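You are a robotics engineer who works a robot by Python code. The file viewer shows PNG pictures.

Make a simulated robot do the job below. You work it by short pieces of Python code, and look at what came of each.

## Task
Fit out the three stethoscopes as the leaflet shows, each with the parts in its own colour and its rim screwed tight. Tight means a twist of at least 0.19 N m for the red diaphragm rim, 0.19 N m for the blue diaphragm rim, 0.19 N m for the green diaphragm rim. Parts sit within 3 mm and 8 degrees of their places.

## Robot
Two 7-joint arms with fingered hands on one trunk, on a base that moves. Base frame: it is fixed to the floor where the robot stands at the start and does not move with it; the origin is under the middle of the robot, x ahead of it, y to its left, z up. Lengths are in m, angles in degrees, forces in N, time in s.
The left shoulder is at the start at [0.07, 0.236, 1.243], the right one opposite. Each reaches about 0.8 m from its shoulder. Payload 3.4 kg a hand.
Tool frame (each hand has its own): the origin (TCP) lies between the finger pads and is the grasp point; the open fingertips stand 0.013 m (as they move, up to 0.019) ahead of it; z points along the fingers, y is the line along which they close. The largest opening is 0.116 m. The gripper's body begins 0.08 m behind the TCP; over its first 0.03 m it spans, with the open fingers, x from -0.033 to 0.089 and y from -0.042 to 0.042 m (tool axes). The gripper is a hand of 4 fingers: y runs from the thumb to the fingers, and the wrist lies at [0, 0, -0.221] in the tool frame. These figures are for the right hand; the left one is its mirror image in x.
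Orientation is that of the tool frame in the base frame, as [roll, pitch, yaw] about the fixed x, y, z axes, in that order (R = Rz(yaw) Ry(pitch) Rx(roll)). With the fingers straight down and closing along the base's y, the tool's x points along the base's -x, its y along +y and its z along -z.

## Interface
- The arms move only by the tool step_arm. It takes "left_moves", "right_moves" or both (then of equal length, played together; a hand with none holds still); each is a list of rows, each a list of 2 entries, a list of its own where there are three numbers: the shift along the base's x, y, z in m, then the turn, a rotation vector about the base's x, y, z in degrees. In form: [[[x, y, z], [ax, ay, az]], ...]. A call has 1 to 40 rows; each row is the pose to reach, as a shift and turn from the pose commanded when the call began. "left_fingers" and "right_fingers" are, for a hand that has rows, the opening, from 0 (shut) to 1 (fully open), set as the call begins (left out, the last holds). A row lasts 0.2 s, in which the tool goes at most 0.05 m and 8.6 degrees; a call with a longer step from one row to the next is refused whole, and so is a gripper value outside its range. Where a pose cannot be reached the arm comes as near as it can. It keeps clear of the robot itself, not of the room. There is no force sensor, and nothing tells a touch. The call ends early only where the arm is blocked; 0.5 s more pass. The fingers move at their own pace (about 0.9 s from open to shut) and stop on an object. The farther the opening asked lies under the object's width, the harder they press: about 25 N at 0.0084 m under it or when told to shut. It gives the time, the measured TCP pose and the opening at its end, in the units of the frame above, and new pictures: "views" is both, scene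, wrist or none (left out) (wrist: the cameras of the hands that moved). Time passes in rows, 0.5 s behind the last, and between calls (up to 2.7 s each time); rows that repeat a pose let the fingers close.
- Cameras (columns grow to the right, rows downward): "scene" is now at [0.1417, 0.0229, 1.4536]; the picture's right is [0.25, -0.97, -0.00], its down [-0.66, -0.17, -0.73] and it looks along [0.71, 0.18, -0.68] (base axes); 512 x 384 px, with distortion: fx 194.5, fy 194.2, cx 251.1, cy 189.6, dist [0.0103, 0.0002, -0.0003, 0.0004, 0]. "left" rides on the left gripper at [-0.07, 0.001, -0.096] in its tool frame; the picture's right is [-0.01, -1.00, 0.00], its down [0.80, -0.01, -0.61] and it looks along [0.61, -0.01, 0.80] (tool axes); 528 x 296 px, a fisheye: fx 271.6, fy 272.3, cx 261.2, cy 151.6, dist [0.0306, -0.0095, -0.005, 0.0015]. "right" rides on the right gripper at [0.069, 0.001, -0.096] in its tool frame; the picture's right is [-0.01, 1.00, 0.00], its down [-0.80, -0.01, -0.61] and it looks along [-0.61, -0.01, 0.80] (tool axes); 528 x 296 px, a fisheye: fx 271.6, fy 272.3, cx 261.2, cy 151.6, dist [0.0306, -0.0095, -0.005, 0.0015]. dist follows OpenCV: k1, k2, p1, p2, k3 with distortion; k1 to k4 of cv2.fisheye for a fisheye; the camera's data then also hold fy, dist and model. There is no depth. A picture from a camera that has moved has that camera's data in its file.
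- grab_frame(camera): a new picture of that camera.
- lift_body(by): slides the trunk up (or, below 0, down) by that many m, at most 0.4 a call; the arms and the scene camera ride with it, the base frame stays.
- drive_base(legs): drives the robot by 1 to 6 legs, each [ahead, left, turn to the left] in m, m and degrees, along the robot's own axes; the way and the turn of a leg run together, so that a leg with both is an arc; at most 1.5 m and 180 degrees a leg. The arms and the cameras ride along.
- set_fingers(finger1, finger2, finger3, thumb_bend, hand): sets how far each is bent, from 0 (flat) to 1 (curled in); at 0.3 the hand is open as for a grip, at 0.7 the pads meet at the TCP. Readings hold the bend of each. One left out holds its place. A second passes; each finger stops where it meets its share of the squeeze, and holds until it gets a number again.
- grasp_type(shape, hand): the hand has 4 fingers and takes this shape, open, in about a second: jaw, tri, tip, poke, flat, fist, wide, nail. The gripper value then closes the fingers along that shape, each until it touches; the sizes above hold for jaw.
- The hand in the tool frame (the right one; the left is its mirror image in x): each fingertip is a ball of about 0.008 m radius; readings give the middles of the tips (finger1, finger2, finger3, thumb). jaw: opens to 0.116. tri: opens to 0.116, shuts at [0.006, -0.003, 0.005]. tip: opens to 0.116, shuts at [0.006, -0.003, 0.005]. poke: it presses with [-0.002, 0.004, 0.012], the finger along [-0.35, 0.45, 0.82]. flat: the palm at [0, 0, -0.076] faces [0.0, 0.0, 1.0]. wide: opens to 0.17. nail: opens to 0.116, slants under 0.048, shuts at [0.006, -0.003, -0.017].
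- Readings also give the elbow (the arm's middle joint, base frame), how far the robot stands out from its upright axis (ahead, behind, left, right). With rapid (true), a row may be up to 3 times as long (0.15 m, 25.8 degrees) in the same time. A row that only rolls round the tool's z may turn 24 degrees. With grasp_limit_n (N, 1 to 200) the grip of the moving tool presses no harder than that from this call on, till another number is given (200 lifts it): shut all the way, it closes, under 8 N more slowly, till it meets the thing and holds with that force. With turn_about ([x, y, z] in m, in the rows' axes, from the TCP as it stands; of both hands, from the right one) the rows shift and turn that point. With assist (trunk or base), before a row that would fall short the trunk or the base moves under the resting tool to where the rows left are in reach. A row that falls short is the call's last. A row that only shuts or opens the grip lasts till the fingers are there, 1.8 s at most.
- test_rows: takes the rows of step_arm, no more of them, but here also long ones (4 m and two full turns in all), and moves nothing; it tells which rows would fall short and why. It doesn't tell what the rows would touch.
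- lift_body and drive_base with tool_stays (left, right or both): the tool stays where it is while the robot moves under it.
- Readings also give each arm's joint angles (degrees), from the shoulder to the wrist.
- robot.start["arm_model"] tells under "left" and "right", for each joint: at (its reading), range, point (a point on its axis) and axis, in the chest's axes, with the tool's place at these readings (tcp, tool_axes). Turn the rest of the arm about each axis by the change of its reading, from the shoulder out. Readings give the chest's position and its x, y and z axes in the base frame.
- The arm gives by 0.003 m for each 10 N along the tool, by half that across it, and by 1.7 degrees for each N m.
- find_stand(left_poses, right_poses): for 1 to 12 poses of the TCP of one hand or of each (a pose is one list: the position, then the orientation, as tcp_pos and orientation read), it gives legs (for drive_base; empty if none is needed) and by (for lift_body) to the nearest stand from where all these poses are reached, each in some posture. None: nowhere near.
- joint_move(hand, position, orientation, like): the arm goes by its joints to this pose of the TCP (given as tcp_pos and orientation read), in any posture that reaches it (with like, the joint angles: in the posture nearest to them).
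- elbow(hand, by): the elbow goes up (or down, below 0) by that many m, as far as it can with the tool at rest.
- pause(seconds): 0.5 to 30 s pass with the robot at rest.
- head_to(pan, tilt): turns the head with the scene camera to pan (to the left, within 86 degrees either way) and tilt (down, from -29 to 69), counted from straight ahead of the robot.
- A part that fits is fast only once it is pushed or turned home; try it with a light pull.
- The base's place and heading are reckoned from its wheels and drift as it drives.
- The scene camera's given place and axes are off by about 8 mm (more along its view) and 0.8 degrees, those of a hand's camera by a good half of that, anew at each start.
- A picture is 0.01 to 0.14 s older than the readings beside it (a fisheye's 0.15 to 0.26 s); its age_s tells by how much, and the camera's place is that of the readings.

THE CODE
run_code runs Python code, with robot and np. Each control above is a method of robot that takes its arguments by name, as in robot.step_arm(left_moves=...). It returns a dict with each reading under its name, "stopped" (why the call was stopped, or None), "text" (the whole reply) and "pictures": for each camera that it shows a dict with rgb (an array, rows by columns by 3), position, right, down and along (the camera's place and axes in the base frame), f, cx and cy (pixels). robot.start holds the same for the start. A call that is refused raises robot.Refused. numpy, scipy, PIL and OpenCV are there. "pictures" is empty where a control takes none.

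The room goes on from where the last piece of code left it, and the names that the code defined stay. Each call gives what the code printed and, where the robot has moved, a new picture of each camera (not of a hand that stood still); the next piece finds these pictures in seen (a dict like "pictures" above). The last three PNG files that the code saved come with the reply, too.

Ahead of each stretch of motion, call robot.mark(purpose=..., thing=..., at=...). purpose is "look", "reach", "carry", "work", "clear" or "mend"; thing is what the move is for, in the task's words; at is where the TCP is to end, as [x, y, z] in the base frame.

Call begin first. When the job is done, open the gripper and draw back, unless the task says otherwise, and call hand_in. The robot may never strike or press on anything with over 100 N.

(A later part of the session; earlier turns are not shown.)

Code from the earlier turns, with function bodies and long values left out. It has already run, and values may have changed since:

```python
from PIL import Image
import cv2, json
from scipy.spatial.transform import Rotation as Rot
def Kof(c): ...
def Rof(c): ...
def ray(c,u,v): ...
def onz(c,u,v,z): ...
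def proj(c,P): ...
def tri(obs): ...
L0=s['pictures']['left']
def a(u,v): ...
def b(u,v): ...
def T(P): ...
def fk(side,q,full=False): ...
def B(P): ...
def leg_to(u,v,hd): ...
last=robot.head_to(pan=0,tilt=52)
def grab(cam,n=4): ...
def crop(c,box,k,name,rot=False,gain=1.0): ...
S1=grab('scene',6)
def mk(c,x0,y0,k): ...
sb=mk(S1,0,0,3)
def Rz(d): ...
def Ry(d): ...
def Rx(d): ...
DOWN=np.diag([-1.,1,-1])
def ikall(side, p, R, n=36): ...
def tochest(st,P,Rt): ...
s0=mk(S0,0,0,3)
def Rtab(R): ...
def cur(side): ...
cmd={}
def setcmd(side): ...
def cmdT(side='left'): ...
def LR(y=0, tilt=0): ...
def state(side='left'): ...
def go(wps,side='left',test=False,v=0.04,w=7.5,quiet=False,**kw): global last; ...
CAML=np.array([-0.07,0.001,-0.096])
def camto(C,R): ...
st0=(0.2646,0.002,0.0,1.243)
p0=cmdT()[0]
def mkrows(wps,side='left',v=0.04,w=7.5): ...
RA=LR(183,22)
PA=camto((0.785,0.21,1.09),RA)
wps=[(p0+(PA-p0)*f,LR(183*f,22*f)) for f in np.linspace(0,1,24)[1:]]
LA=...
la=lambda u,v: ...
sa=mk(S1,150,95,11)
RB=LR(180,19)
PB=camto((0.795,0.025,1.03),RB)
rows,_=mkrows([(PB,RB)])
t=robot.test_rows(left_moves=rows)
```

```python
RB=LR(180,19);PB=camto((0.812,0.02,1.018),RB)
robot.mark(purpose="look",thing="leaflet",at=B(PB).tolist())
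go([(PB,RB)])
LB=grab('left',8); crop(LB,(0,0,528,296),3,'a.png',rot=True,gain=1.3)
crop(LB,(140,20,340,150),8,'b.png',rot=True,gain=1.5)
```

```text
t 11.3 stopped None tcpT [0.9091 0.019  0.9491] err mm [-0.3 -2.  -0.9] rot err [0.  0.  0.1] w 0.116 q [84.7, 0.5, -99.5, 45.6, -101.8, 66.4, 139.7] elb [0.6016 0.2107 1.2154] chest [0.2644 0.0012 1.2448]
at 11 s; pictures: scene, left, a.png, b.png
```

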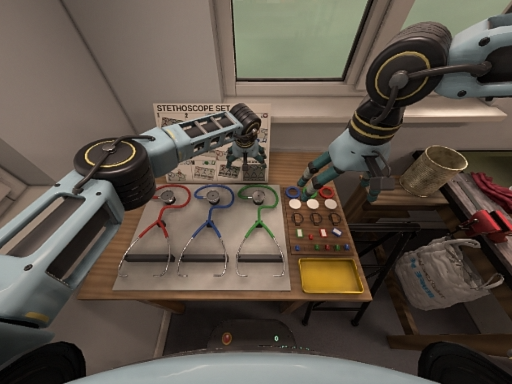

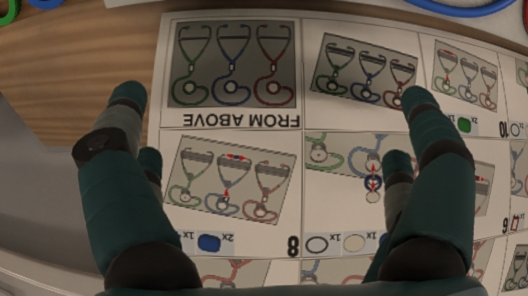

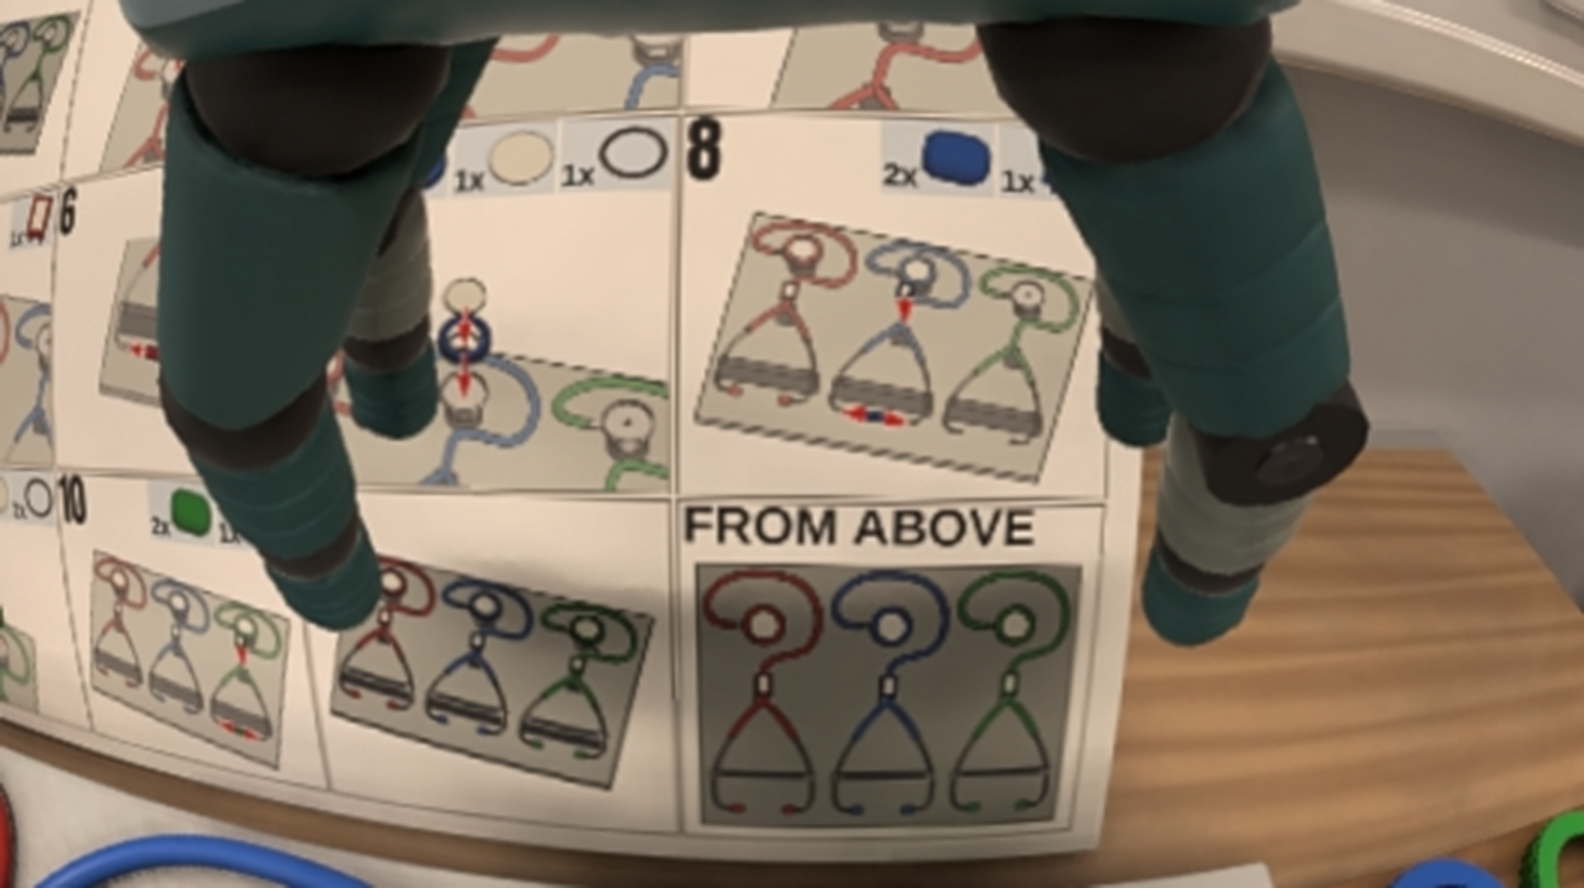

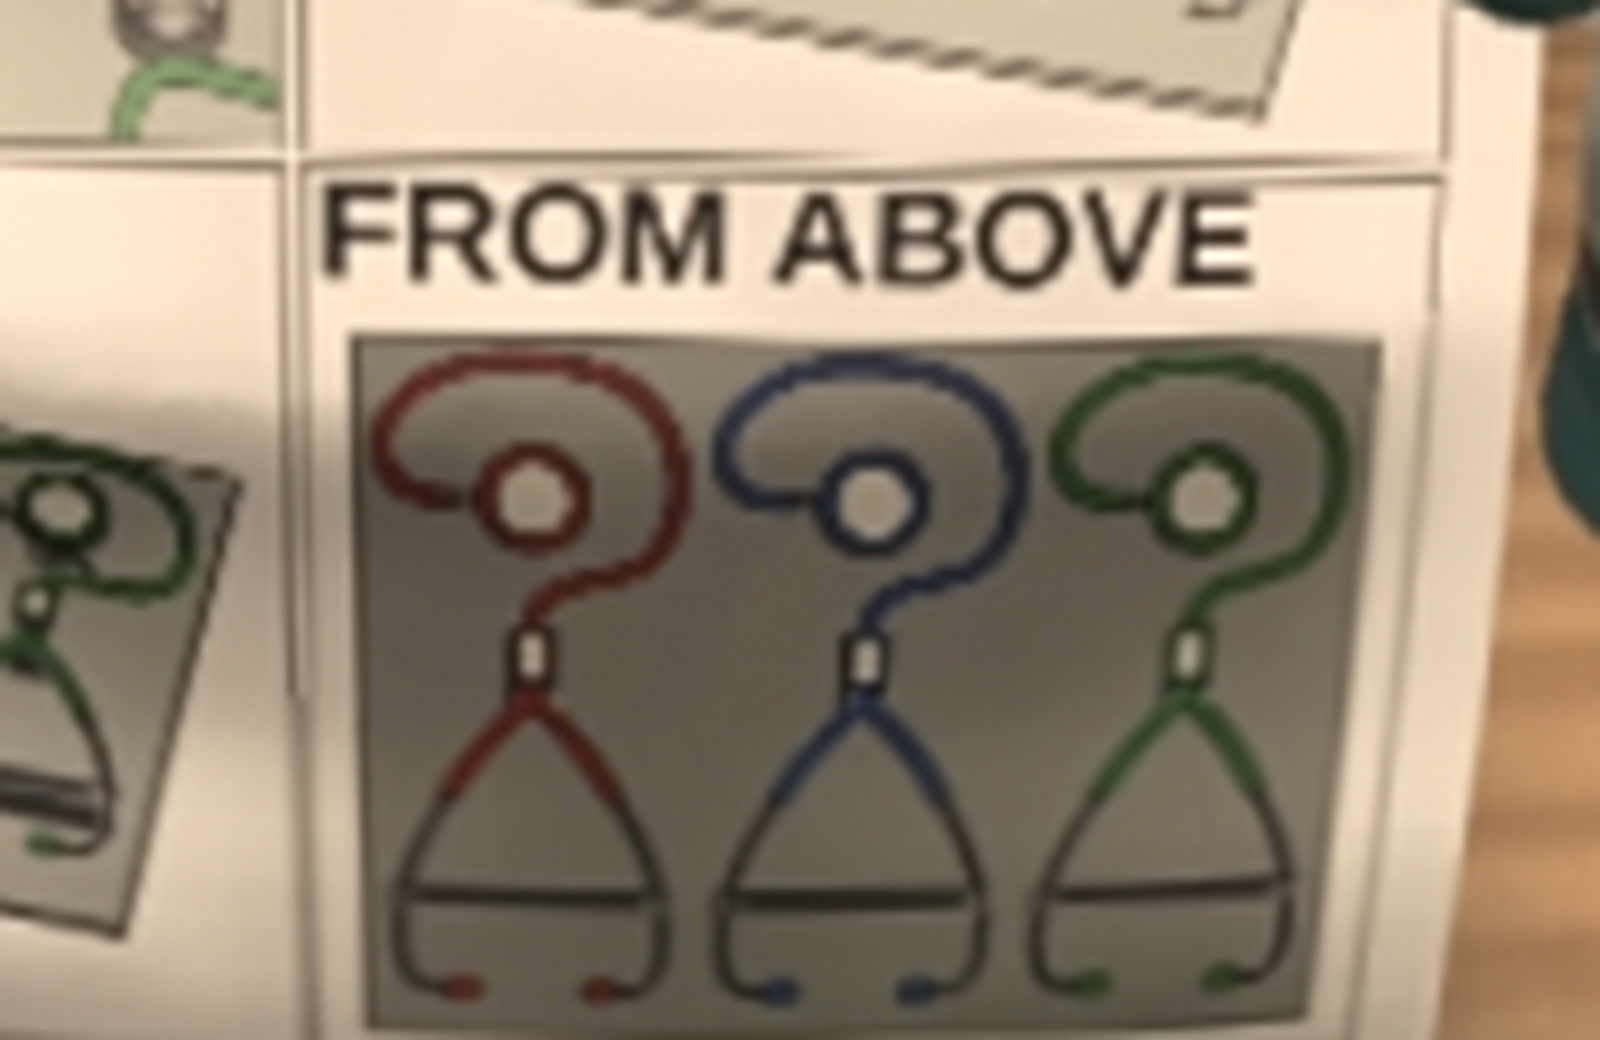

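```python
lb_=lambda u,v:(340-((u+.5)/8)-.5,150-((v+.5)/8)-.5)
def norm(c,u,v):
    d=Rof(c)@ray(c,u,v);return d[:2]/d[2]
cor=[lb_(353,336),lb_(1381,343),lb_(1306,1015),lb_(369,1028)]
N=np.array([norm(LB,*p) for p in cor],np.float32)
W_,H_=515.,400.
Hm=cv2.getPerspectiveTransform(np.array([[0,0],[W_,0],[W_,H_],[0,H_]],np.float32),N)
k=3;gx,gy=np.meshgrid(np.arange(-15*k,530*k)/k,np.arange(-15*k,415*k)/k)
q=np.stack([gx.ravel(),gy.ravel(),np.ones(gx.size)],1)@Hm.T;q=q/q[:,2:]
uv=proj(LB,q@Rof(LB)+LB['position'])
rect=cv2.remap(LB['rgbf'].astype(np.float32),uv[:,0].reshape(gx.shape).astype(np.float32),uv[:,1].reshape(gx.shape).astype(np.float32),cv2.INTER_CUBIC)
Image.fromarray(np.clip(rect*2,0,255).astype(np.uint8)).save('a.png')
from scipy import ndimage as ndi
g=rect.mean(2)
def cen(x,y,rx,ry):
    m=(np.abs(gx-x)<rx)&(np.abs(gy-y)<ry);vals=g[m];t=(vals.max()+vals.min())/2;w=np.clip(g-t,0,None)*m
    lab,n=ndi.label(w>0);l=lab[int((y+15)*k),int((x+15)*k)];w=w*(lab==l)
    return (gx*w).sum()/w.sum(),(gy*w).sum()/w.sum()
for x in (91,257,423): 
    try: print(cen(x,85,24,24),cen(x,172,11,18))
    except Exception as e: print(e)
```

```text
(np.float64(88.42306506924902), np.float64(82.32030318317054)) (np.float64(87.87173350044137), np.float64(168.732558010305))
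(np.float64(256.99920881238785), np.float64(82.75512815488698)) (np.float64(256.8878881828544), np.float64(170.66546360408273))
(np.float64(425.944530304757), np.float64(82.78177446011694)) (np.float64(424.683837373013), np.float64(169.74214152576675))
at 11 s; pictures: a.png
```

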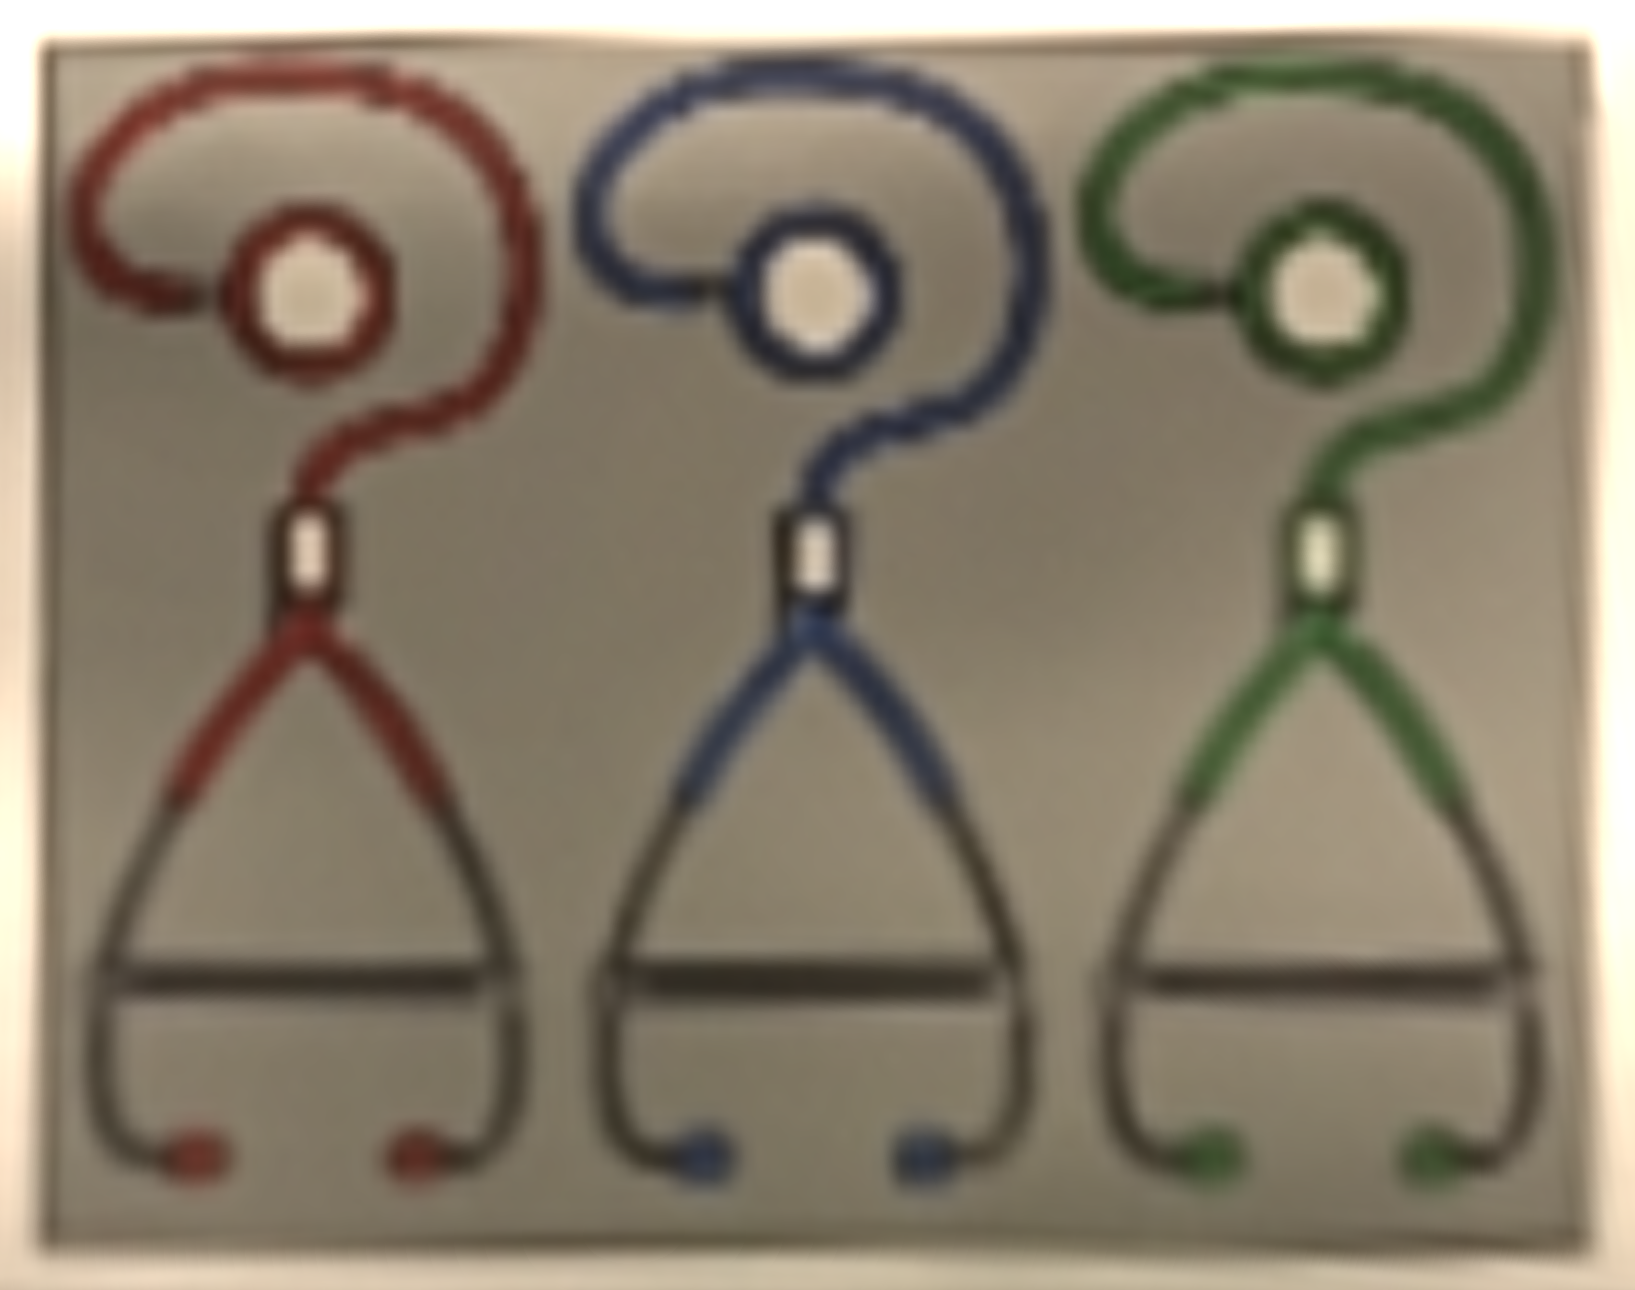

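```python
def toolpose(side='left'):
    return np.array(last[side+'_tcp_pos']),Rot.from_euler('xyz',last[side+'_orientation'],degrees=True).as_matrix()
p,R=toolpose()
print(R.T@(LB['position']-p), Rof(LB)@R)
def ball_outline(c,C,r,n=60):
    d=np.array(C)-c['position'];L=np.linalg.norm(d);d/=L;e1=np.cross(d,[0.3,0.2,1]);e1/=np.linalg.norm(e1);e2=np.cross(d,e1);a_=np.arcsin(r/L)
    t=np.linspace(0,2*np.pi,n);return proj(c,c['position']+np.cos(a_)*d+np.sin(a_)*(np.outer(np.cos(t),e1)+np.outer(np.sin(t),e2)))
def draw(c,curves,box,k,name,gain=1.3,rot=False,col=(255,255,0)):
    im=Image.fromarray(np.clip(c['rgb']*gain,0,255).astype(np.uint8)).crop(box);im=np.array(im.resize((im.width*k,im.height*k),Image.BICUBIC))
    for cv in curves:
        cv=np.atleast_2d(cv);q=((cv-box[:2]+.5)*k-.5)
        if len(q)==1: cv2.drawMarker(im,tuple(int(round(x)) for x in q[0]),col,cv2.MARKER_CROSS,9,1)
        else: cv2.polylines(im,[np.round(q*16).astype(np.int32)],False,col,1,cv2.LINE_AA,4)
    im=Image.fromarray(im)
    if rot: im=im.rotate(180)
    if name: im.save(name)
    return im
print(last['left_fingertips'])
cs=[ball_outline(LB,p+R@np.array(f),0.008) for f in last['left_fingertips']]
i1=draw(LB,cs,(80,65,190,200),7,None,2);i2=draw(LB,cs,(360,65,470,200),7,None,2)
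def hcat(ims,name):
    o=Image.new('RGB',(sum(i.width for i in ims),max(i.height for i in ims)));x=0
    for i in ims:o.paste(i,(x,0));x+=i.width
    o.save(name)
hcat([i1,i2],'a.png')
```

```text
[-0.0685 -0.0003 -0.0961] [[-0.0065 -1.      0.0001]
 [ 0.795  -0.0052 -0.6066]
 [ 0.6066 -0.0039  0.795 ]]
[[-0.0191, 0.0656, 0.0046], [0.0192, 0.066, 0.004], [0.0191, -0.0658, 0.0049], [-0.019, -0.0658, 0.0051]]
at 11 s; pictures: a.png
```

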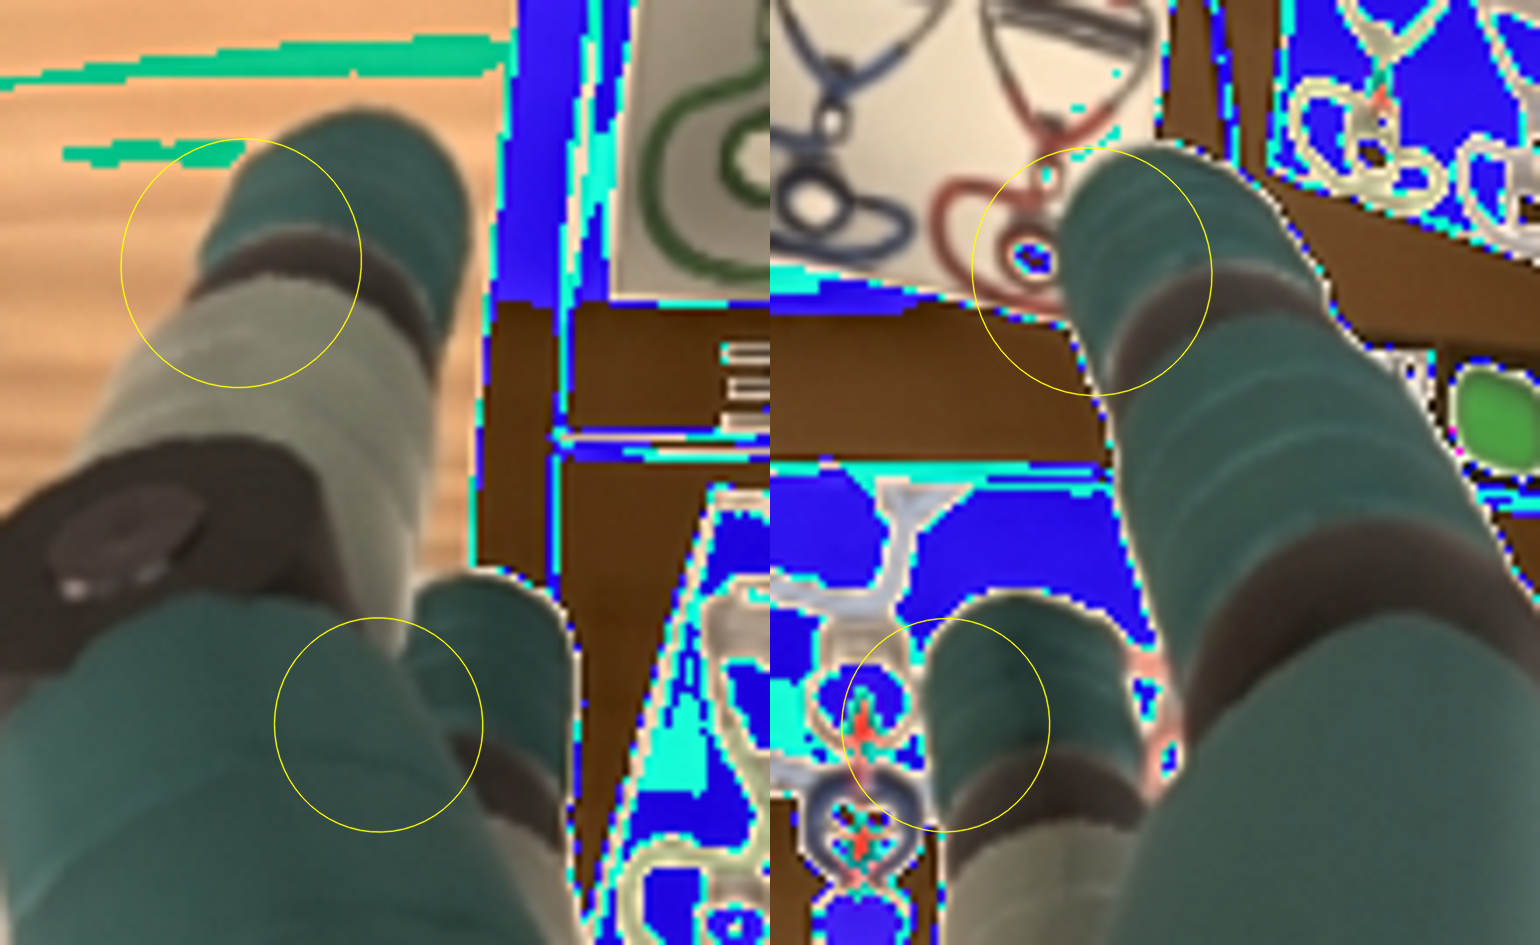

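```python
def draw(c,curves,box,k,name,gain=1.3,rot=False,col=(255,255,0)):
    im=Image.fromarray(np.clip(c['rgb'].astype(float)*gain,0,255).astype(np.uint8)).crop(box);im=np.array(im.resize((im.width*k,im.height*k),Image.BICUBIC))
    for cv in curves:
        cv=np.atleast_2d(cv);q=((cv-box[:2]+.5)*k-.5)
        if len(q)==1: cv2.drawMarker(im,tuple(int(round(x)) for x in q[0]),col,cv2.MARKER_CROSS,9,1)
        else: cv2.polylines(im,[np.round(q*16).astype(np.int32)],False,col,1,cv2.LINE_AA,4)
    im=Image.fromarray(im)
    if rot: im=im.rotate(180)
    if name: im.save(name)
    return im
def crop(c,box,k,name,rot=False,gain=1.0): return draw(c,[],box,k,name,gain,rot)
def inrobot(c,x,y,h):
    c=dict(c);R=Rz(-h);c['position']=R@(np.array(c['position'])-[x,y,0])
    for k in ('right','down','along'):c[k]=R@np.array(c[k])
    return c
Sr=inrobot(S1,0.2485,0.066,14.7);Lr=inrobot(L0,-0.0036,-0.0018,0)
print(tri([(Sr,680/3,1015/3),(Lr,846/3,270/3)]),tri([(Sr,829/3,1015/3),(Lr,1023/3,275/3)]))
for z in (0.05,0.2):
  print(z,np.array([onz(Lr,u/3,v/3,z)[:2] for u,v in [(900,177),(830,185),(790,215),(772,260),(775,400),(1010,187),(1060,225),(1082,290)]]).round(3).tolist())
# stand
hd=-43;LS=np.array([0.41,-0.015,0]);org=LS-Rz(hd)@[0.0707,0.236,0];print(org)
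stW=(org[0],org[1],hd,1.243)
tg={'rimR':((.85,-.29,.84),0),'rimB':((.85,-.16,.84),0),'tipB2':((.631,-.303,.842),0),'tipB1':((.631,-.146,.842),0),'chR':((.81,.304,.87),0),'chG':((.81,-.027,.87),0),
'eRL':((.539,.34,.873),-90),'eRR':((.539,.268,.873),90),'eBR':((.539,.102,.873),90),'eGL':((.539,.01,.873),-90),'eGR':((.539,-.063,.873),90)}
for k,(P,y) in tg.items():
    p,R=tochest(stW,P,LR(y));o=[t for t in ikall('left',p,R,[100,120,140]) if t[0][5]>0 and t[2][:5].min()>-10]
    print(' ',k,p,[np.round(t[0]).astype(int).tolist() for t in o])
for z in (0.85,0.95): print([T(onz(S1,u/3,v/3,z)) for u,v in [(1240,460),(1536,830),(1430,640),(1385,700)]])
```

```text
(array([0.1521, 0.1139, 0.2785]), [[0.4, -0.2], [-0.4, 0.2]]) (array([ 0.152 , -0.1216,  0.2763]), [[0.5, -0.3], [-0.6, 0.2]])
0.05 [[0.207, 0.017], [0.191, 0.123], [0.141, 0.183], [0.065, 0.21], [-0.2, 0.205], [0.2, -0.156], [0.142, -0.248], [0.029, -0.307]]
0.2 [[0.255, 0.04], [0.241, 0.132], [0.198, 0.184], [0.131, 0.208], [-0.101, 0.203], [0.249, -0.112], [0.198, -0.192], [0.1, -0.244]]
[ 0.1973 -0.1394  0.    ]
  rimR [ 0.58   0.335 -0.403] [[72, 34, -96, 46, -90, 69, -35], [79, 33, -115, 46, -74, 61, -35], [84, 29, -134, 46, -57, 54, -38]]
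  rimB [ 0.4914  0.43   -0.403 ] [[67, 61, -91, 72, -95, 67, -35], [84, 58, -120, 72, -81, 56, -35], [95, 50, -144, 72, -65, 45, -38]]
  tipB2 [ 0.4287  0.1761 -0.401 ] [[77, 44, -108, 102, -106, 66, 16], [92, 37, -130, 102, -97, 52, 20], [103, 26, -148, 102, -86, 37, 21]]
  tipB1 [ 0.3217  0.2909 -0.401 ] [[62, 77, -99, 125, -118, 65, 8], [101, 68, -146, 125, -118, 51, 19], [-66, 140, 18, 125, -110, 35, 37]]
  chR [ 0.1457  0.7421 -0.373 ] [[127, 115, -137, 57, -96, 72, -97], [-55, 77, 35, 57, -85, 69, -90], [108, 108, -137, 57, -78, 62, -99], [-74, 83, 36, 57, -68, 57, -92], [71, 103, -120, 57, -55, 54, -106]]
  chG [ 0.3714  0.5    -0.373 ] [[29, 87, -51, 96, -95, 68, -38], [-67, 108, 31, 96, -85, 53, -28], [111, 84, -146, 96, -91, 55, -36], [-54, 122, 4, 96, -67, 38, -36]]
  eRL [-0.0771  0.5836 -0.37  ] [[69, 151, -129, 103, -77, 39, 162]]
  eRR [-0.028  0.531 -0.37 ] [[65, 152, -129, 119, -92, 36, 3]]
  eBR [ 0.0853  0.4095 -0.37  ] [[77, 148, -134, 145, -130, 53, 49], [55, 137, -124, 145, -131, 38, 63]]
  eGL [ 0.148   0.3423 -0.37  ] [[94, 133, -148, 151, -143, 69, -107], [65, 120, -126, 151, -140, 55, -93], [13, 117, -75, 151, -137, 41, -75]]
  eGR [ 0.1978  0.2889 -0.37  ] [[-70, 89, 29, 150, -127, 71, 109], [-40, 109, -5, 150, -126, 55, 121], [-49, 129, -1, 150, -133, 43, 140]]
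[array([ 1.0604, -0.7197,  0.85  ]), array([ 0.5454, -0.7289,  0.85  ]), array([ 0.7511, -0.7782,  0.85  ]), array([ 0.6759, -0.6781,  0.85  ])]
[array([ 0.9478, -0.5973,  0.95  ]), array([ 0.5201, -0.6049,  0.95  ]), array([ 0.6909, -0.6458,  0.95  ]), array([ 0.6284, -0.5628,  0.95  ])]
at 11 s; pictures: none, as the robot has not moved
```

```python
tg={'rimR':((.85,-.29,.84),0),'rimB':((.85,-.16,.84),0),'tipB2':((.631,-.303,.842),0),'tipB1':((.631,-.146,.842),0),'chR':((.81,.304,.87),0),'chG':((.81,-.027,.87),0),
'eRL':((.539,.33,.873),-90),'eRR':((.539,.275,.873),90),'eBR':((.539,.11,.873),90),'eGL':((.539,.0,.873),-90),'eGR':((.539,-.055,.873),90)}
def stand(LSu,LSv,hd,z=1.243):
    org=np.array([LSu,LSv,0])-Rz(hd)@[0.0707,0.236,0];return (org[0],org[1],hd,z)
def baseclear(st):
    o=[]
    for P in [(0.537,-0.19),(0.537,-0.24),(0.4835,-0.322),(0.48,-0.625)]:
        q=np.abs((Rz(-st[2])@[P[0]-st[0],P[1]-st[1],0])[:2])-[0.263-0.11,0.22-0.11]
        o.append(np.linalg.norm(np.maximum(q,0))-0.11)
    return np.round(o,3)
for st in [stand(0.41,-0.015,-43),stand(0.385,-0.01,-32,1.2),stand(0.375,0.0,-25,1.18),stand(0.38,0.03,-20,1.16)]:
  print(np.round(st,3),baseclear(st))
  for k,(P,y) in tg.items():
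    p,R=tochest(st,P,LR(y));o=[t for t in ikall('left',p,R,np.arange(20,150,10)) if t[0][5]>0 and t[2][[0,1,2,4,5]].min()>5 and t[0][2]<60 and t[0][1]<135]
    o.sort(key=lambda t:-t[2][[0,1,2,4,5]].min())
    print('  ',k,p,[(round(t[3]),np.round(t[0]).astype(int).tolist()) for t in o[:1]],sorted(set(round(t[3]) for t in o)))
```

```text
[  0.197  -0.139 -43.      1.243] [0.045 0.061 0.071 0.278]
   rimR [ 0.58   0.335 -0.403] [(100, [72, 34, -96, 46, -90, 69, -35])] [20, 30, 40, 50, 60, 70, 80, 90, 100, 110, 120, 130, 140]
   rimB [ 0.4914  0.43   -0.403 ] [(100, [67, 61, -91, 72, -95, 67, -35])] [20, 30, 40, 50, 60, 70, 80, 90, 100, 110, 120, 130]
   tipB2 [ 0.4287  0.1761 -0.401 ] [(90, [67, 46, -95, 102, -111, 73, 13])] [30, 40, 50, 60, 70, 80, 90, 100, 110, 120, 130]
   tipB1 [ 0.3217  0.2909 -0.401 ] [(100, [62, 77, -99, 125, -118, 65, 8])] [40, 50, 60, 70, 80, 90, 100, 110]
   chR [ 0.1457  0.7421 -0.373 ] [(70, [-33, 68, 43, 57, -110, 87, -93])] [40, 50, 60, 70, 80, 90, 100, 110, 120, 130, 140]
   chG [ 0.3714  0.5    -0.373 ] [(100, [29, 87, -51, 96, -95, 68, -38])] [40, 50, 60, 70, 80, 90, 100, 110, 130, 140]
   eRL [-0.0702  0.5763 -0.37  ] [] []
   eRR [-0.0327  0.5361 -0.37  ] [] []
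   eBR [ 0.0798  0.4154 -0.37  ] [(60, [-57, 5, 57, 144, -132, 102, 17])] [60]
   eGL [ 0.1548  0.3349 -0.37  ] [(140, [2, 116, -61, 152, -136, 41, -70])] [40, 50, 60, 110, 120, 130, 140]
   eGR [ 0.1923  0.2947 -0.37  ] [(120, [-28, 108, -18, 151, -126, 55, 117])] [40, 50, 60, 70, 80, 110, 120, 130, 140]
[  0.2    -0.173 -32.      1.2  ] [0.042 0.059 0.057 0.238]
   rimR [ 0.6134  0.245  -0.36  ] [(100, [78, 21, -98, 38, -87, 74, -40])] [20, 30, 40, 50, 60, 70, 80, 90, 100, 110, 120, 130, 140]
   rimB [ 0.5445  0.3552 -0.36  ] [(100, [78, 49, -97, 68, -91, 72, -39])] [20, 30, 40, 50, 60, 70, 80, 90, 100, 110, 120, 130]
   tipB2 [ 0.4346  0.1179 -0.358 ] [(100, [83, 35, -108, 102, -100, 70, 11])] [40, 50, 60, 70, 80, 90, 100, 110, 120, 130]
   tipB1 [ 0.3514  0.251  -0.358 ] [(90, [61, 70, -86, 126, -112, 77, 0])] [50, 60, 70, 80, 90, 100, 110]
   chR [ 0.2647  0.7275 -0.33  ] [(110, [13, 92, -40, 54, -71, 70, -99])] [30, 40, 50, 60, 70, 80, 90, 100, 110, 120, 130, 140]
   chG [ 0.4401  0.4468 -0.33  ] [(100, [77, 77, -95, 92, -94, 73, -42])] [50, 60, 70, 80, 90, 100, 110, 120, 140]
   eRL [ 0.0211  0.6059 -0.327 ] [] []
   eRR [ 0.0503  0.5593 -0.327 ] [] []
   eBR [ 0.1377  0.4194 -0.327 ] [(60, [-55, 24, 57, 146, -122, 107, 27])] [60]
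   eGL [ 0.196   0.3261 -0.327 ] [(110, [55, 114, -95, 154, -119, 62, -102])] [60, 70, 90, 100, 110, 120, 130, 140]
   eGR [ 0.2251  0.2794 -0.327 ] [(100, [19, 98, -49, 152, -113, 70, 94])] [60, 70, 80, 90, 100, 110, 120, 130]
[  0.211  -0.184 -25.      1.18 ] [0.037 0.056 0.042 0.218]
   rimR [ 0.6238  0.1739 -0.34  ] [(90, [78, 9, -91, 29, -94, 78, -44])] [20, 30, 40, 50, 60, 70, 80, 90, 100, 110, 120, 130, 140]
   rimB [ 0.5688  0.2917 -0.34  ] [(100, [81, 40, -99, 64, -90, 74, -40])] [20, 30, 40, 50, 60, 70, 80, 90, 100, 110, 120, 130, 140]
   tipB2 [ 0.4308  0.0696 -0.338 ] [(100, [85, 28, -107, 100, -97, 72, 9])] [50, 60, 70, 80, 90, 100, 110, 120, 130, 140]
   tipB1 [ 0.3644  0.2119 -0.338 ] [(90, [71, 63, -93, 124, -109, 79, -1])] [50, 60, 70, 80, 90, 100, 110, 120]
   chR [ 0.3365  0.6954 -0.31  ] [(110, [81, 87, -102, 54, -78, 73, -99])] [30, 40, 50, 60, 70, 80, 90, 100, 110, 120]
   chG [ 0.4764  0.3954 -0.31  ] [(100, [85, 68, -101, 90, -92, 75, -43])] [50, 60, 70, 80, 90, 100, 110, 120]
   eRL [ 0.0799  0.6044 -0.307 ] [] []
   eRR [ 0.1031  0.5545 -0.307 ] [] []
   eBR [ 0.1728  0.405  -0.307 ] [(120, [55, 133, -93, 148, -103, 55, 44])] [60, 110, 120, 130]
   eGL [ 0.2193  0.3053 -0.307 ] [(100, [70, 108, -101, 154, -115, 72, -105])] [60, 70, 80, 90, 100, 110, 120, 130, 140]
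   eGR [ 0.2426  0.2555 -0.307 ] [(90, [36, 90, -58, 152, -110, 80, 89])] [60, 70, 80, 90, 110, 120, 130]
[  0.233  -0.168 -20.      1.16 ] [0.03  0.048 0.025 0.223]
   rimR [ 0.6218  0.096  -0.32  ] [] []
   rimB [ 0.5773  0.2182 -0.32  ] [(100, [84, 31, -100, 64, -89, 76, -37])] [30, 40, 50, 60, 70, 80, 90, 100, 110, 120, 130, 140]
   tipB2 [ 0.4205  0.0089 -0.318 ] [(100, [87, 17, -106, 95, -94, 74, 9])] [50, 60, 70, 80, 90, 100, 110, 120, 130, 140]
   tipB1 [ 0.3668  0.1565 -0.318 ] [(100, [89, 50, -111, 123, -102, 73, 5])] [60, 70, 80, 90, 100, 110, 120]
   chR [ 0.3811  0.6405 -0.29  ] [(100, [77, 86, -90, 65, -86, 78, -91])] [40, 50, 60, 70, 80, 90, 100, 110, 130, 140]
   chG [ 0.4943  0.3295 -0.29  ] [(100, [90, 60, -103, 92, -91, 77, -38])] [50, 60, 70, 80, 90, 100, 110, 120]
   eRL [ 0.1175  0.5723 -0.287 ] [] []
   eRR [ 0.1363  0.5206 -0.287 ] [] []
   eBR [ 0.1927  0.3656 -0.287 ] [(110, [62, 128, -90, 153, -103, 65, 48])] [70, 90, 100, 110, 120, 130]
   eGL [ 0.2304  0.2622 -0.287 ] [] []
   eGR [ 0.2492  0.2105 -0.287 ] [(90, [78, 77, -99, 152, -110, 83, 97])] [60, 70, 80, 90, 100, 110, 120]
at 11 s; pictures: none, as the robot has not moved
```

```python
def standR(RSu,RSv,hd,z=1.243):
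    org=np.array([RSu,RSv,0])-Rz(hd)@[0.0707,-0.236,0];return (org[0],org[1],hd,z)
def RR(y=0,tilt=0): return Rz(y+180)@DOWN@Ry(-tilt)
stW=standR(0.41,-0.035,42);print(stW,baseclear(stW))
def totable(st,p): return Rz(st[2])@np.array(p)+[st[0],st[1],st[3]]
for z in (1.243,1.32):
  st=stW[:3]+(z,)
  for k,(P,y) in tg.items():
    p,R=tochest(st,P,RR(y));o=[t for t in ikall('right',p,R,-np.arange(20,150,10)) if t[0][5]>0 and t[2][[0,1,2,4,5]].min()>5 and t[0][2]<0]
    o.sort(key=lambda t:-t[2][[0,1,2,4,5]].min())
    print('  ',k,p,[(round(t[3]),np.round(t[0]).astype(int).tolist()) for t in o[:1]],sorted(set(round(t[3]) for t in o)))
print()
for C,yw,pit in [((0.30,0.27,0.95),-20,90),((0.30,0.25,0.97),-15,85),((0.31,0.27,0.99),-18,80)]:
    R=Rz(yw)@Ry(-pit)@DOWN;P=camto(C,R);p,R_=tochest(stW,P,R);print('P',P,'robot',p,'wrist',p-0.221*R_[:,2])
    for q,E,mg,ph in ikall('left',p,R_,36):
        Et=totable(stW,E)
        if mg.min()>5 and Et[1]<0.37 and E[1]>0.22: print('  ',round(ph),np.round(q),E,Et)
```

```text
(np.float64(0.19954483773805765), np.float64(0.09307464494309375), 42, 1.243) [0.216 0.253 0.278 0.513]
   rimR [ 0.2271 -0.7199 -0.403 ] [(-140, [-8, 85, -39, 54, -63, 50, -93])] [-140]
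   rimB [ 0.314  -0.6233 -0.403 ] [(-120, [-11, 84, -23, 75, -87, 56, -64])] [-140, -130, -120]
   tipB2 [ 0.0556 -0.583  -0.401 ] [(-140, [73, 121, -130, 107, -99, 35, -61])] [-140, -130, -120, -110, -100]
   tipB1 [ 0.1607 -0.4664 -0.401 ] [(-140, [52, 108, -112, 128, -125, 39, -13])] [-140, -130, -120, -110, -100, -90, -80]
   chR [ 0.5948 -0.2517 -0.373 ] [(-100, [72, 17, -93, 49, -98, 73, -15])] [-140, -130, -120, -110, -100, -90, -80, -70, -60, -50, -40]
   chG [ 0.3733 -0.4977 -0.373 ] [(-110, [47, 79, -75, 96, -101, 63, -30])] [-140, -120, -110, -100, -90, -80]
   eRL [ 0.4108 -0.0511 -0.37  ] [(-100, [78, 14, -108, 99, -106, 72, 132])] [-140, -130, -120, -110, -100, -90, -80, -70, -60, -50]
   eRR [ 0.374  -0.0919 -0.37  ] [(-100, [78, 24, -110, 112, -110, 72, -45])] [-130, -120, -110, -100, -90, -80, -70, -60, -50]
   eBR [ 0.2636 -0.2146 -0.37  ] [(-90, [50, 62, -93, 141, -131, 82, -56])] [-110, -100, -90, -80, -70, -60, -50, -40]
   eGL [ 0.19   -0.2963 -0.37  ] [(-120, [-1, 96, -59, 151, -144, 59, 115])] [-140, -130, -120]
   eGR [ 0.1532 -0.3372 -0.37  ] [(-130, [47, 104, -110, 152, -145, 56, -75])] [-140, -130, -120, -110]
   rimR [ 0.2271 -0.7199 -0.48  ] [(-140, [18, 65, -56, 31, -70, 51, -98])] [-140, -130, -120, -110, -100, -90]
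   rimB [ 0.314  -0.6233 -0.48  ] [(-130, [32, 70, -76, 61, -85, 45, -62])] [-140, -130, -120, -110, -100, -90]
   tipB2 [ 0.0556 -0.583  -0.478 ] [] []
   tipB1 [ 0.1607 -0.4664 -0.478 ] [] []
   chR [ 0.5948 -0.2517 -0.45  ] [(-90, [62, 5, -65, 25, -122, 74, -29])] [-140, -130, -120, -110, -100, -90, -80, -70, -60, -50]
   chG [ 0.3733 -0.4977 -0.45  ] [(-110, [31, 70, -65, 85, -107, 58, -32])] [-140, -130, -120, -110, -100, -90, -80, -70]
   eRL [ 0.4108 -0.0511 -0.447 ] [(-90, [62, 12, -102, 89, -118, 73, 126])] [-130, -120, -110, -100, -90, -80, -70, -60, -50, -40]
   eRR [ 0.374  -0.0919 -0.447 ] [(-90, [61, 22, -103, 102, -123, 74, -50])] [-130, -120, -110, -100, -90, -80, -70, -60, -50, -40]
   eBR [ 0.2636 -0.2146 -0.447 ] [(-100, [57, 53, -112, 129, -139, 70, -48])] [-120, -110, -100, -90, -80, -70, -60, -50]
   eGL [ 0.19   -0.2963 -0.447 ] [(-100, [-45, 72, -18, 137, -151, 64, 100])] [-120, -110, -100, -90, -80, -70]
   eGR [ 0.1532 -0.3372 -0.447 ] [(-140, [64, 84, -135, 138, -156, 53, -59])] [-140]

P [0.3899 0.2362 0.88  ] robot [ 0.2372 -0.021  -0.363 ] wrist [ 0.1335  0.1742 -0.363 ]
   -30 [-42.  10. -14. 111. -72.  49. 151.] [-0.1154  0.2538 -0.205 ] [-0.056   0.2045  1.038 ]
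   -30 [-42.  10. -14. 111. 108. -49. -29.] [-0.1154  0.2538 -0.205 ] [-0.056   0.2045  1.038 ]
   -20 [-39.  17. -20. 111. -63.  41. 147.] [-0.1033  0.2901 -0.209 ] [-0.0714  0.2396  1.034 ]
   -20 [-39.  17. -20. 111. 117. -41. -34.] [-0.1033  0.2901 -0.209 ] [-0.0714  0.2396  1.034 ]
   -10 [-36.  25. -27. 111. -52.  34. 139.] [-0.0852  0.324  -0.2114] [-0.0806  0.2768  1.0316]
   -10 [-36.  25. -27. 111. 128. -34. -41.] [-0.0852  0.324  -0.2114] [-0.0806  0.2768  1.0316]
   0 [-32.  31. -34. 111. -38.  28. 128.] [-0.0616  0.3544 -0.2122] [-0.0834  0.3152  1.0308]
   0 [-32.  31. -34. 111. 143. -28. -52.] [-0.0616  0.3544 -0.2122] [-0.0834  0.3152  1.0308]
   10 [-26.  38. -43. 111. -18.  25. 113.] [-0.0332  0.3804 -0.2114] [-0.0796  0.3535  1.0316]
P [0.3862 0.2259 0.8919] robot [ 0.2276 -0.0262 -0.3511] wrist [ 0.1077  0.1584 -0.3318]
   -50 [-50.   8. -15. 119. -79.  40. 154.] [-0.1412  0.2479 -0.1793] [-0.0713  0.1828  1.0637]
   -50 [-50.   8. -15. 119. 101. -40. -26.] [-0.1412  0.2479 -0.1793] [-0.0713  0.1828  1.0637]
   -40 [-47.  16. -21. 119. -72.  32. 151.] [-0.1288  0.2859 -0.1866] [-0.0875  0.2193  1.0564]
   -40 [-47.  16. -21. 119. 108. -32. -29.] [-0.1288  0.2859 -0.1866] [-0.0875  0.2193  1.0564]
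   -30 [-43.  24. -27. 119. -61.  24. 144.] [-0.1099  0.3213 -0.1925] [-0.0971  0.2583  1.0505]
   -30 [-43.  24. -27. 119. 119. -24. -36.] [-0.1099  0.3213 -0.1925] [-0.0971  0.2583  1.0505]
   -20 [-38.  31. -34. 119. -42.  18. 130.] [-0.0851  0.3531 -0.1968] [-0.1     0.2986  1.0462]
   -20 [-38.  31. -34. 119. 138. -18. -50.] [-0.0851  0.3531 -0.1968] [-0.1     0.2986  1.0462]
   -10 [-32.  38. -43. 119. -11.  14. 102.] [-0.0552  0.3804 -0.1995] [-0.096   0.3389  1.0435]
P [0.388  0.2436 0.9044] robot [ 0.2408 -0.0143 -0.3386] wrist [ 0.132   0.1742 -0.3002]
   -30 [-48.  11. -13. 126.  87. -42.  -8.] [-0.1365  0.2608 -0.1833] [-0.0764  0.1955  1.0597]
   -20 [-45.  20. -18. 126.  91. -33.  -7.] [-0.1227  0.3005 -0.1884] [-0.0927  0.2343  1.0546]
   -10 [-42.  28. -24. 126.  96. -24.  -8.] [-0.1022  0.3374 -0.1915] [-0.1022  0.2754  1.0515]
   0 [-37.  35. -31. 126. 103. -16. -11.] [-0.0758  0.3705 -0.1926] [-0.1047  0.3177  1.0504]
   10 [-30.  42. -39. 126. -56.   8. 152.] [-0.0443  0.3988 -0.1915] [-0.1002  0.3598  1.0515]
   10 [-30.  42. -39. 126. 124.  -8. -28.] [-0.0443  0.3988 -0.1915] [-0.1002  0.3598  1.0515]
at 11 s; pictures: none, as the robot has not moved
```

```python
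for v in ([s0(382,485),sb(272,538)],[s0(388,497),sb(279,551)],[s0(325,490),sb(182,553)]):
    P,e=tri(v);print('sill',T(P),e)
stW=standR(0.415,-0.05,33);print(np.round(stW,3),baseclear(stW),'LS',totable(stW,[0.0707,0.236,0]))
st0=(0.2646,0.002,0.2,1.243)
for C,yw,pit in [((0.30,0.25,0.97),-16,88),((0.31,0.25,0.99),-17,84)]:
    R=Rz(yw)@Ry(-pit)@DOWN;P=camto(C,R);p,R_=tochest(stW,P,R);print('P',P,'robot',p,'wrist',p-0.221*R_[:,2],'now',totable(st0,p))
    for q,E,mg,ph in ikall('left',p,R_,36):
        Et=totable(stW,E)
        if mg.min()>5 and Et[1]<0.37 and E[1]>0.22: print('  ',round(ph),np.round(q),E,Et)
def simj(side,q0,q1,st,n=11):
    for f in np.linspace(0,1,n):
        q=np.array(q0)*(1-f)+np.array(q1)*f;p,R,P=fk(side,q,True)
        print(round(f,1),'tcp',totable(st,p).round(3),'wrist',totable(st,P[5]).round(3),'elb',totable(st,P[3]).round(3),'z',(Rz(st[2])@R[:,2]).round(2))
simj('left',last['left_joint angles'],[-45,20,-20,125,-60,25,140],st0)
```

```text
sill [0.7552 0.4539 1.028 ] [[0.7, 0.4], [-1.2, -0.4]]
sill [0.7494 0.4511 1.0149] [[0.3, 0.2], [-0.4, -0.2]]
sill [0.7215 0.5005 1.0453] [[0.2, 0.1], [-0.3, -0.1]]
[ 0.227  0.109 33.     1.243] [0.2   0.242 0.281 0.535] LS [0.1579 0.3459 1.243 ]
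P [0.3896 0.2233 0.8967] robot [ 0.1982  0.007  -0.3463] wrist [ 0.0533  0.1737 -0.3386] now [0.4628 0.0097 0.8967]
   -100 [-60.   3.  -8. 119. -66.  47. 137.] [-0.1711  0.2203 -0.1369] [-0.0363  0.201   1.1061]
   -100 [-60.   3.  -8. 119. 114. -47. -43.] [-0.1711  0.2203 -0.1369] [-0.0363  0.201   1.1061]
   -90 [-58.  11. -14. 119. -57.  39. 132.] [-0.166   0.2598 -0.1443] [-0.0535  0.2369  1.0987]
   -90 [-58.  11. -14. 119. 123. -39. -48.] [-0.166   0.2598 -0.1443] [-0.0535  0.2369  1.0987]
   -80 [-56.  19. -19. 119. -45.  33. 123.] [-0.154   0.2977 -0.1518] [-0.0641  0.2752  1.0912]
   -80 [-56.  19. -19. 119. 135. -33. -57.] [-0.154   0.2977 -0.1518] [-0.0641  0.2752  1.0912]
   -70 [-52.  27. -26. 119. -28.  27. 110.] [-0.1354  0.333  -0.159 ] [-0.0678  0.3149  1.084 ]
   -70 [-52.  27. -26. 119. 152. -27. -70.] [-0.1354  0.333  -0.159 ] [-0.0678  0.3149  1.084 ]
   -60 [-47.  34. -33. 119.  -7.  25.  91.] [-0.1109  0.3645 -0.1657] [-0.0644  0.3547  1.0773]
P [0.394  0.2233 0.9103] robot [ 0.2019  0.0046 -0.3327] wrist [ 0.0607  0.173  -0.3096] now [0.4665 0.0073 0.9103]
   -80 [-60.  14. -15. 126. -65.  33. 141.] [-0.1689  0.2752 -0.136 ] [-0.0644  0.2482  1.107 ]
   -80 [-60.  14. -15. 126. 115. -33. -39.] [-0.1689  0.2752 -0.136 ] [-0.0644  0.2482  1.107 ]
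   -70 [-57.  22. -21. 126. -53.  25. 132.] [-0.154   0.3138 -0.1441] [-0.0729  0.2888  1.0989]
   -70 [-57.  22. -21. 126. 127. -25. -48.] [-0.154   0.3138 -0.1441] [-0.0729  0.2888  1.0989]
   -60 [-53.  30. -27. 126. -33.  19. 115.] [-0.1325  0.3493 -0.1517] [-0.0742  0.3302  1.0913]
   -60 [-53.  30. -27. 126. 147. -19. -65.] [-0.1325  0.3493 -0.1517] [-0.0742  0.3302  1.0913]
0.0 tcp [0.907 0.022 0.952] wrist [0.834 0.022 1.161] elb [0.603 0.213 1.214] z [ 0.33 -0.   -0.94]
0.1 tcp [ 0.812 -0.054  0.872] wrist [0.792 0.005 1.085] elb [0.591 0.222 1.157] z [ 0.09 -0.26 -0.96]
0.2 tcp [ 0.718 -0.118  0.842] wrist [ 0.745 -0.005  1.031] elb [0.568 0.232 1.104] z [-0.12 -0.51 -0.85]
0.3 tcp [ 0.643 -0.165  0.848] wrist [ 0.698 -0.007  0.993] elb [0.533 0.242 1.057] z [-0.25 -0.71 -0.66]
0.4 tcp [ 0.594 -0.191  0.875] wrist [0.654 0.001 0.968] elb [0.489 0.252 1.019] z [-0.27 -0.87 -0.42]
0.5 tcp [ 0.571 -0.195  0.906] wrist [0.614 0.018 0.95 ] elb [0.437 0.263 0.991] z [-0.2  -0.96 -0.2 ]
0.6 tcp [ 0.567 -0.178  0.932] wrist [0.577 0.043 0.937] elb [0.381 0.274 0.975] z [-0.04 -1.   -0.02]
0.7 tcp [ 0.572 -0.143  0.946] wrist [0.539 0.075 0.928] elb [0.323 0.286 0.973] z [ 0.15 -0.99  0.08]
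0.8 tcp [ 0.576 -0.095  0.95 ] wrist [0.5   0.112 0.925] elb [0.266 0.298 0.983] z [ 0.34 -0.93  0.11]
0.9 tcp [ 0.575 -0.039  0.947] wrist [0.46  0.15  0.929] elb [0.212 0.31  1.006] z [ 0.52 -0.85  0.08]
1.0 tcp [0.565 0.019 0.943] wrist [0.421 0.186 0.942] elb [0.166 0.322 1.04 ] z [ 0.65 -0.76  0.  ]
at 11 s; pictures: none, as the robot has not moved
```

```python
Rp=Rz(-17)@Ry(-85)@DOWN;Pp=camto((0.325,0.25,0.995),Rp);p,R_=tochest(stW,Pp,Rp)
Pn=totable(st0,p);Rn=Rz(st0[2])@R_;print(Pp,Pn)
for q,E,mg,ph in ikall('left',p,R_,36):
    Et=totable(stW,E)
    if mg.min()>5 and Et[1]<0.37 and E[1]>0.22 and q[5]>0: print('  ',round(ph),np.round(q),E,Et)
go([((0.8,0.1,1.08),LR(180,10)),(Pn,Rn)],test=True)
print(robot.find_stand(left_poses=[B(Pn).tolist()+Rot.from_matrix(Rz(14.5)@Rn).as_euler('xyz',degrees=True).tolist()])['text'])
for Pv,Rv in [((0.86,0.13,1.09),LR(180,19)),((0.83,0.1,1.08),Rz(0)@Rx(-25)@LR(180,25))]:
    p,R_=tochest(st0,Pv,Rv);q0=[t[0] for t in ikall('left',p,R_,[85]) if t[0][5]>0 and t[2].min()>0][0];print(np.round(q0))
    simj('left',q0,[-55,22,-21,126,-53,25,132],st0)
```

```text
[0.4103 0.2229 0.9169] [ 0.48   -0.0019  0.9169]
   -80 [-61.   4. -11. 126. -77.  41. 148.] [-0.1719  0.2245 -0.136 ] [-0.0392  0.2041  1.107 ]
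   -70 [-58.  12. -16. 126. -69.  33. 145.] [-0.1648  0.2651 -0.1453] [-0.0554  0.242   1.0977]
   -60 [-55.  20. -21. 126. -58.  25. 137.] [-0.1506  0.3039 -0.154 ] [-0.0646  0.2822  1.089 ]
   -50 [-51.  28. -27. 126. -40.  18. 122.] [-0.1297  0.3397 -0.1619] [-0.0666  0.3237  1.0811]
   -40 [-45.  35. -34. 126.  -8.  14.  94.] [-0.1027  0.3715 -0.1687] [-0.0613  0.365   1.0743]
25 every row is in reach
left fingertips at the last pose, as now bent (base frame): [[0.508, 0.167, 0.935], [0.505, 0.169, 0.897], [0.429, 0.061, 0.897], [0.432, 0.059, 0.935]]
legs: []
by: 0.0
[  92.   30.  -83.   82. -104.   87.  142.]
0.0 tcp [0.86  0.13  1.092] wrist [0.788 0.13  1.302] elb [0.581 0.35  1.257] z [ 0.33  0.   -0.95]
0.1 tcp [0.8   0.059 1.011] wrist [0.773 0.114 1.224] elb [0.578 0.347 1.196] z [ 0.12 -0.25 -0.96]
0.2 tcp [ 0.729 -0.002  0.961] wrist [0.747 0.104 1.155] elb [0.56  0.345 1.136] z [-0.08 -0.48 -0.87]
0.3 tcp [ 0.66  -0.051  0.942] wrist [0.712 0.099 1.096] elb [0.528 0.342 1.083] z [-0.23 -0.68 -0.7 ]
0.4 tcp [ 0.604 -0.085  0.944] wrist [0.671 0.099 1.047] elb [0.484 0.34  1.039] z [-0.3  -0.83 -0.47]
0.5 tcp [ 0.567 -0.103  0.958] wrist [0.626 0.105 1.007] elb [0.429 0.338 1.007] z [-0.27 -0.94 -0.22]
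0.6 tcp [ 0.547 -0.105  0.971] wrist [0.577 0.115 0.976] elb [0.368 0.336 0.989] z [-0.14 -0.99 -0.02]
0.7 tcp [ 0.539 -0.091  0.976] wrist [0.526 0.128 0.952] elb [0.304 0.334 0.987] z [ 0.06 -0.99  0.11]
0.8 tcp [ 0.535 -0.065  0.969] wrist [0.473 0.146 0.937] elb [0.241 0.333 1.001] z [ 0.28 -0.95  0.14]
0.9 tcp [ 0.527 -0.027  0.949] wrist [0.419 0.165 0.931] elb [0.184 0.332 1.03 ] z [ 0.49 -0.87  0.08]
1.0 tcp [0.509 0.018 0.921] wrist [0.365 0.186 0.935] elb [0.135 0.331 1.073] z [ 0.65 -0.76 -0.07]
[ 87.  46. -83. 102. -99.  62. 152.]
0.0 tcp [0.83  0.1   1.083] wrist [0.736 0.185 1.264] elb [0.54  0.416 1.236] z [ 0.42 -0.38 -0.82]
0.1 tcp [0.772 0.041 1.026] wrist [0.723 0.165 1.203] elb [0.539 0.408 1.186] z [ 0.22 -0.56 -0.8 ]
0.2 tcp [ 0.71  -0.008  0.992] wrist [0.7   0.149 1.147] elb [0.526 0.399 1.136] z [ 0.05 -0.71 -0.7 ]
0.3 tcp [ 0.653 -0.046  0.978] wrist [0.671 0.138 1.099] elb [0.499 0.39  1.089] z [-0.08 -0.83 -0.55]
0.4 tcp [ 0.607 -0.072  0.979] wrist [0.637 0.132 1.057] elb [0.461 0.382 1.049] z [-0.13 -0.92 -0.36]
0.5 tcp [ 0.575 -0.086  0.986] wrist [0.599 0.131 1.022] elb [0.413 0.373 1.018] z [-0.11 -0.98 -0.16]
0.6 tcp [ 0.556 -0.087  0.992] wrist [0.558 0.135 0.993] elb [0.358 0.364 1.001] z [-0.01 -1.   -0.  ]
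0.7 tcp [ 0.547 -0.076  0.99 ] wrist [0.515 0.142 0.969] elb [0.299 0.356 0.997] z [ 0.15 -0.98  0.1 ]
0.8 tcp [ 0.541 -0.054  0.977] wrist [0.468 0.154 0.95 ] elb [0.24  0.347 1.008] z [ 0.33 -0.94  0.12]
0.9 tcp [ 0.53  -0.022  0.953] wrist [0.418 0.168 0.939] elb [0.184 0.339 1.034] z [ 0.51 -0.86  0.06]
1.0 tcp [0.509 0.018 0.921] wrist [0.365 0.186 0.935] elb [0.135 0.331 1.073] z [ 0.65 -0.76 -0.07]
at 11 s; pictures: scene
```

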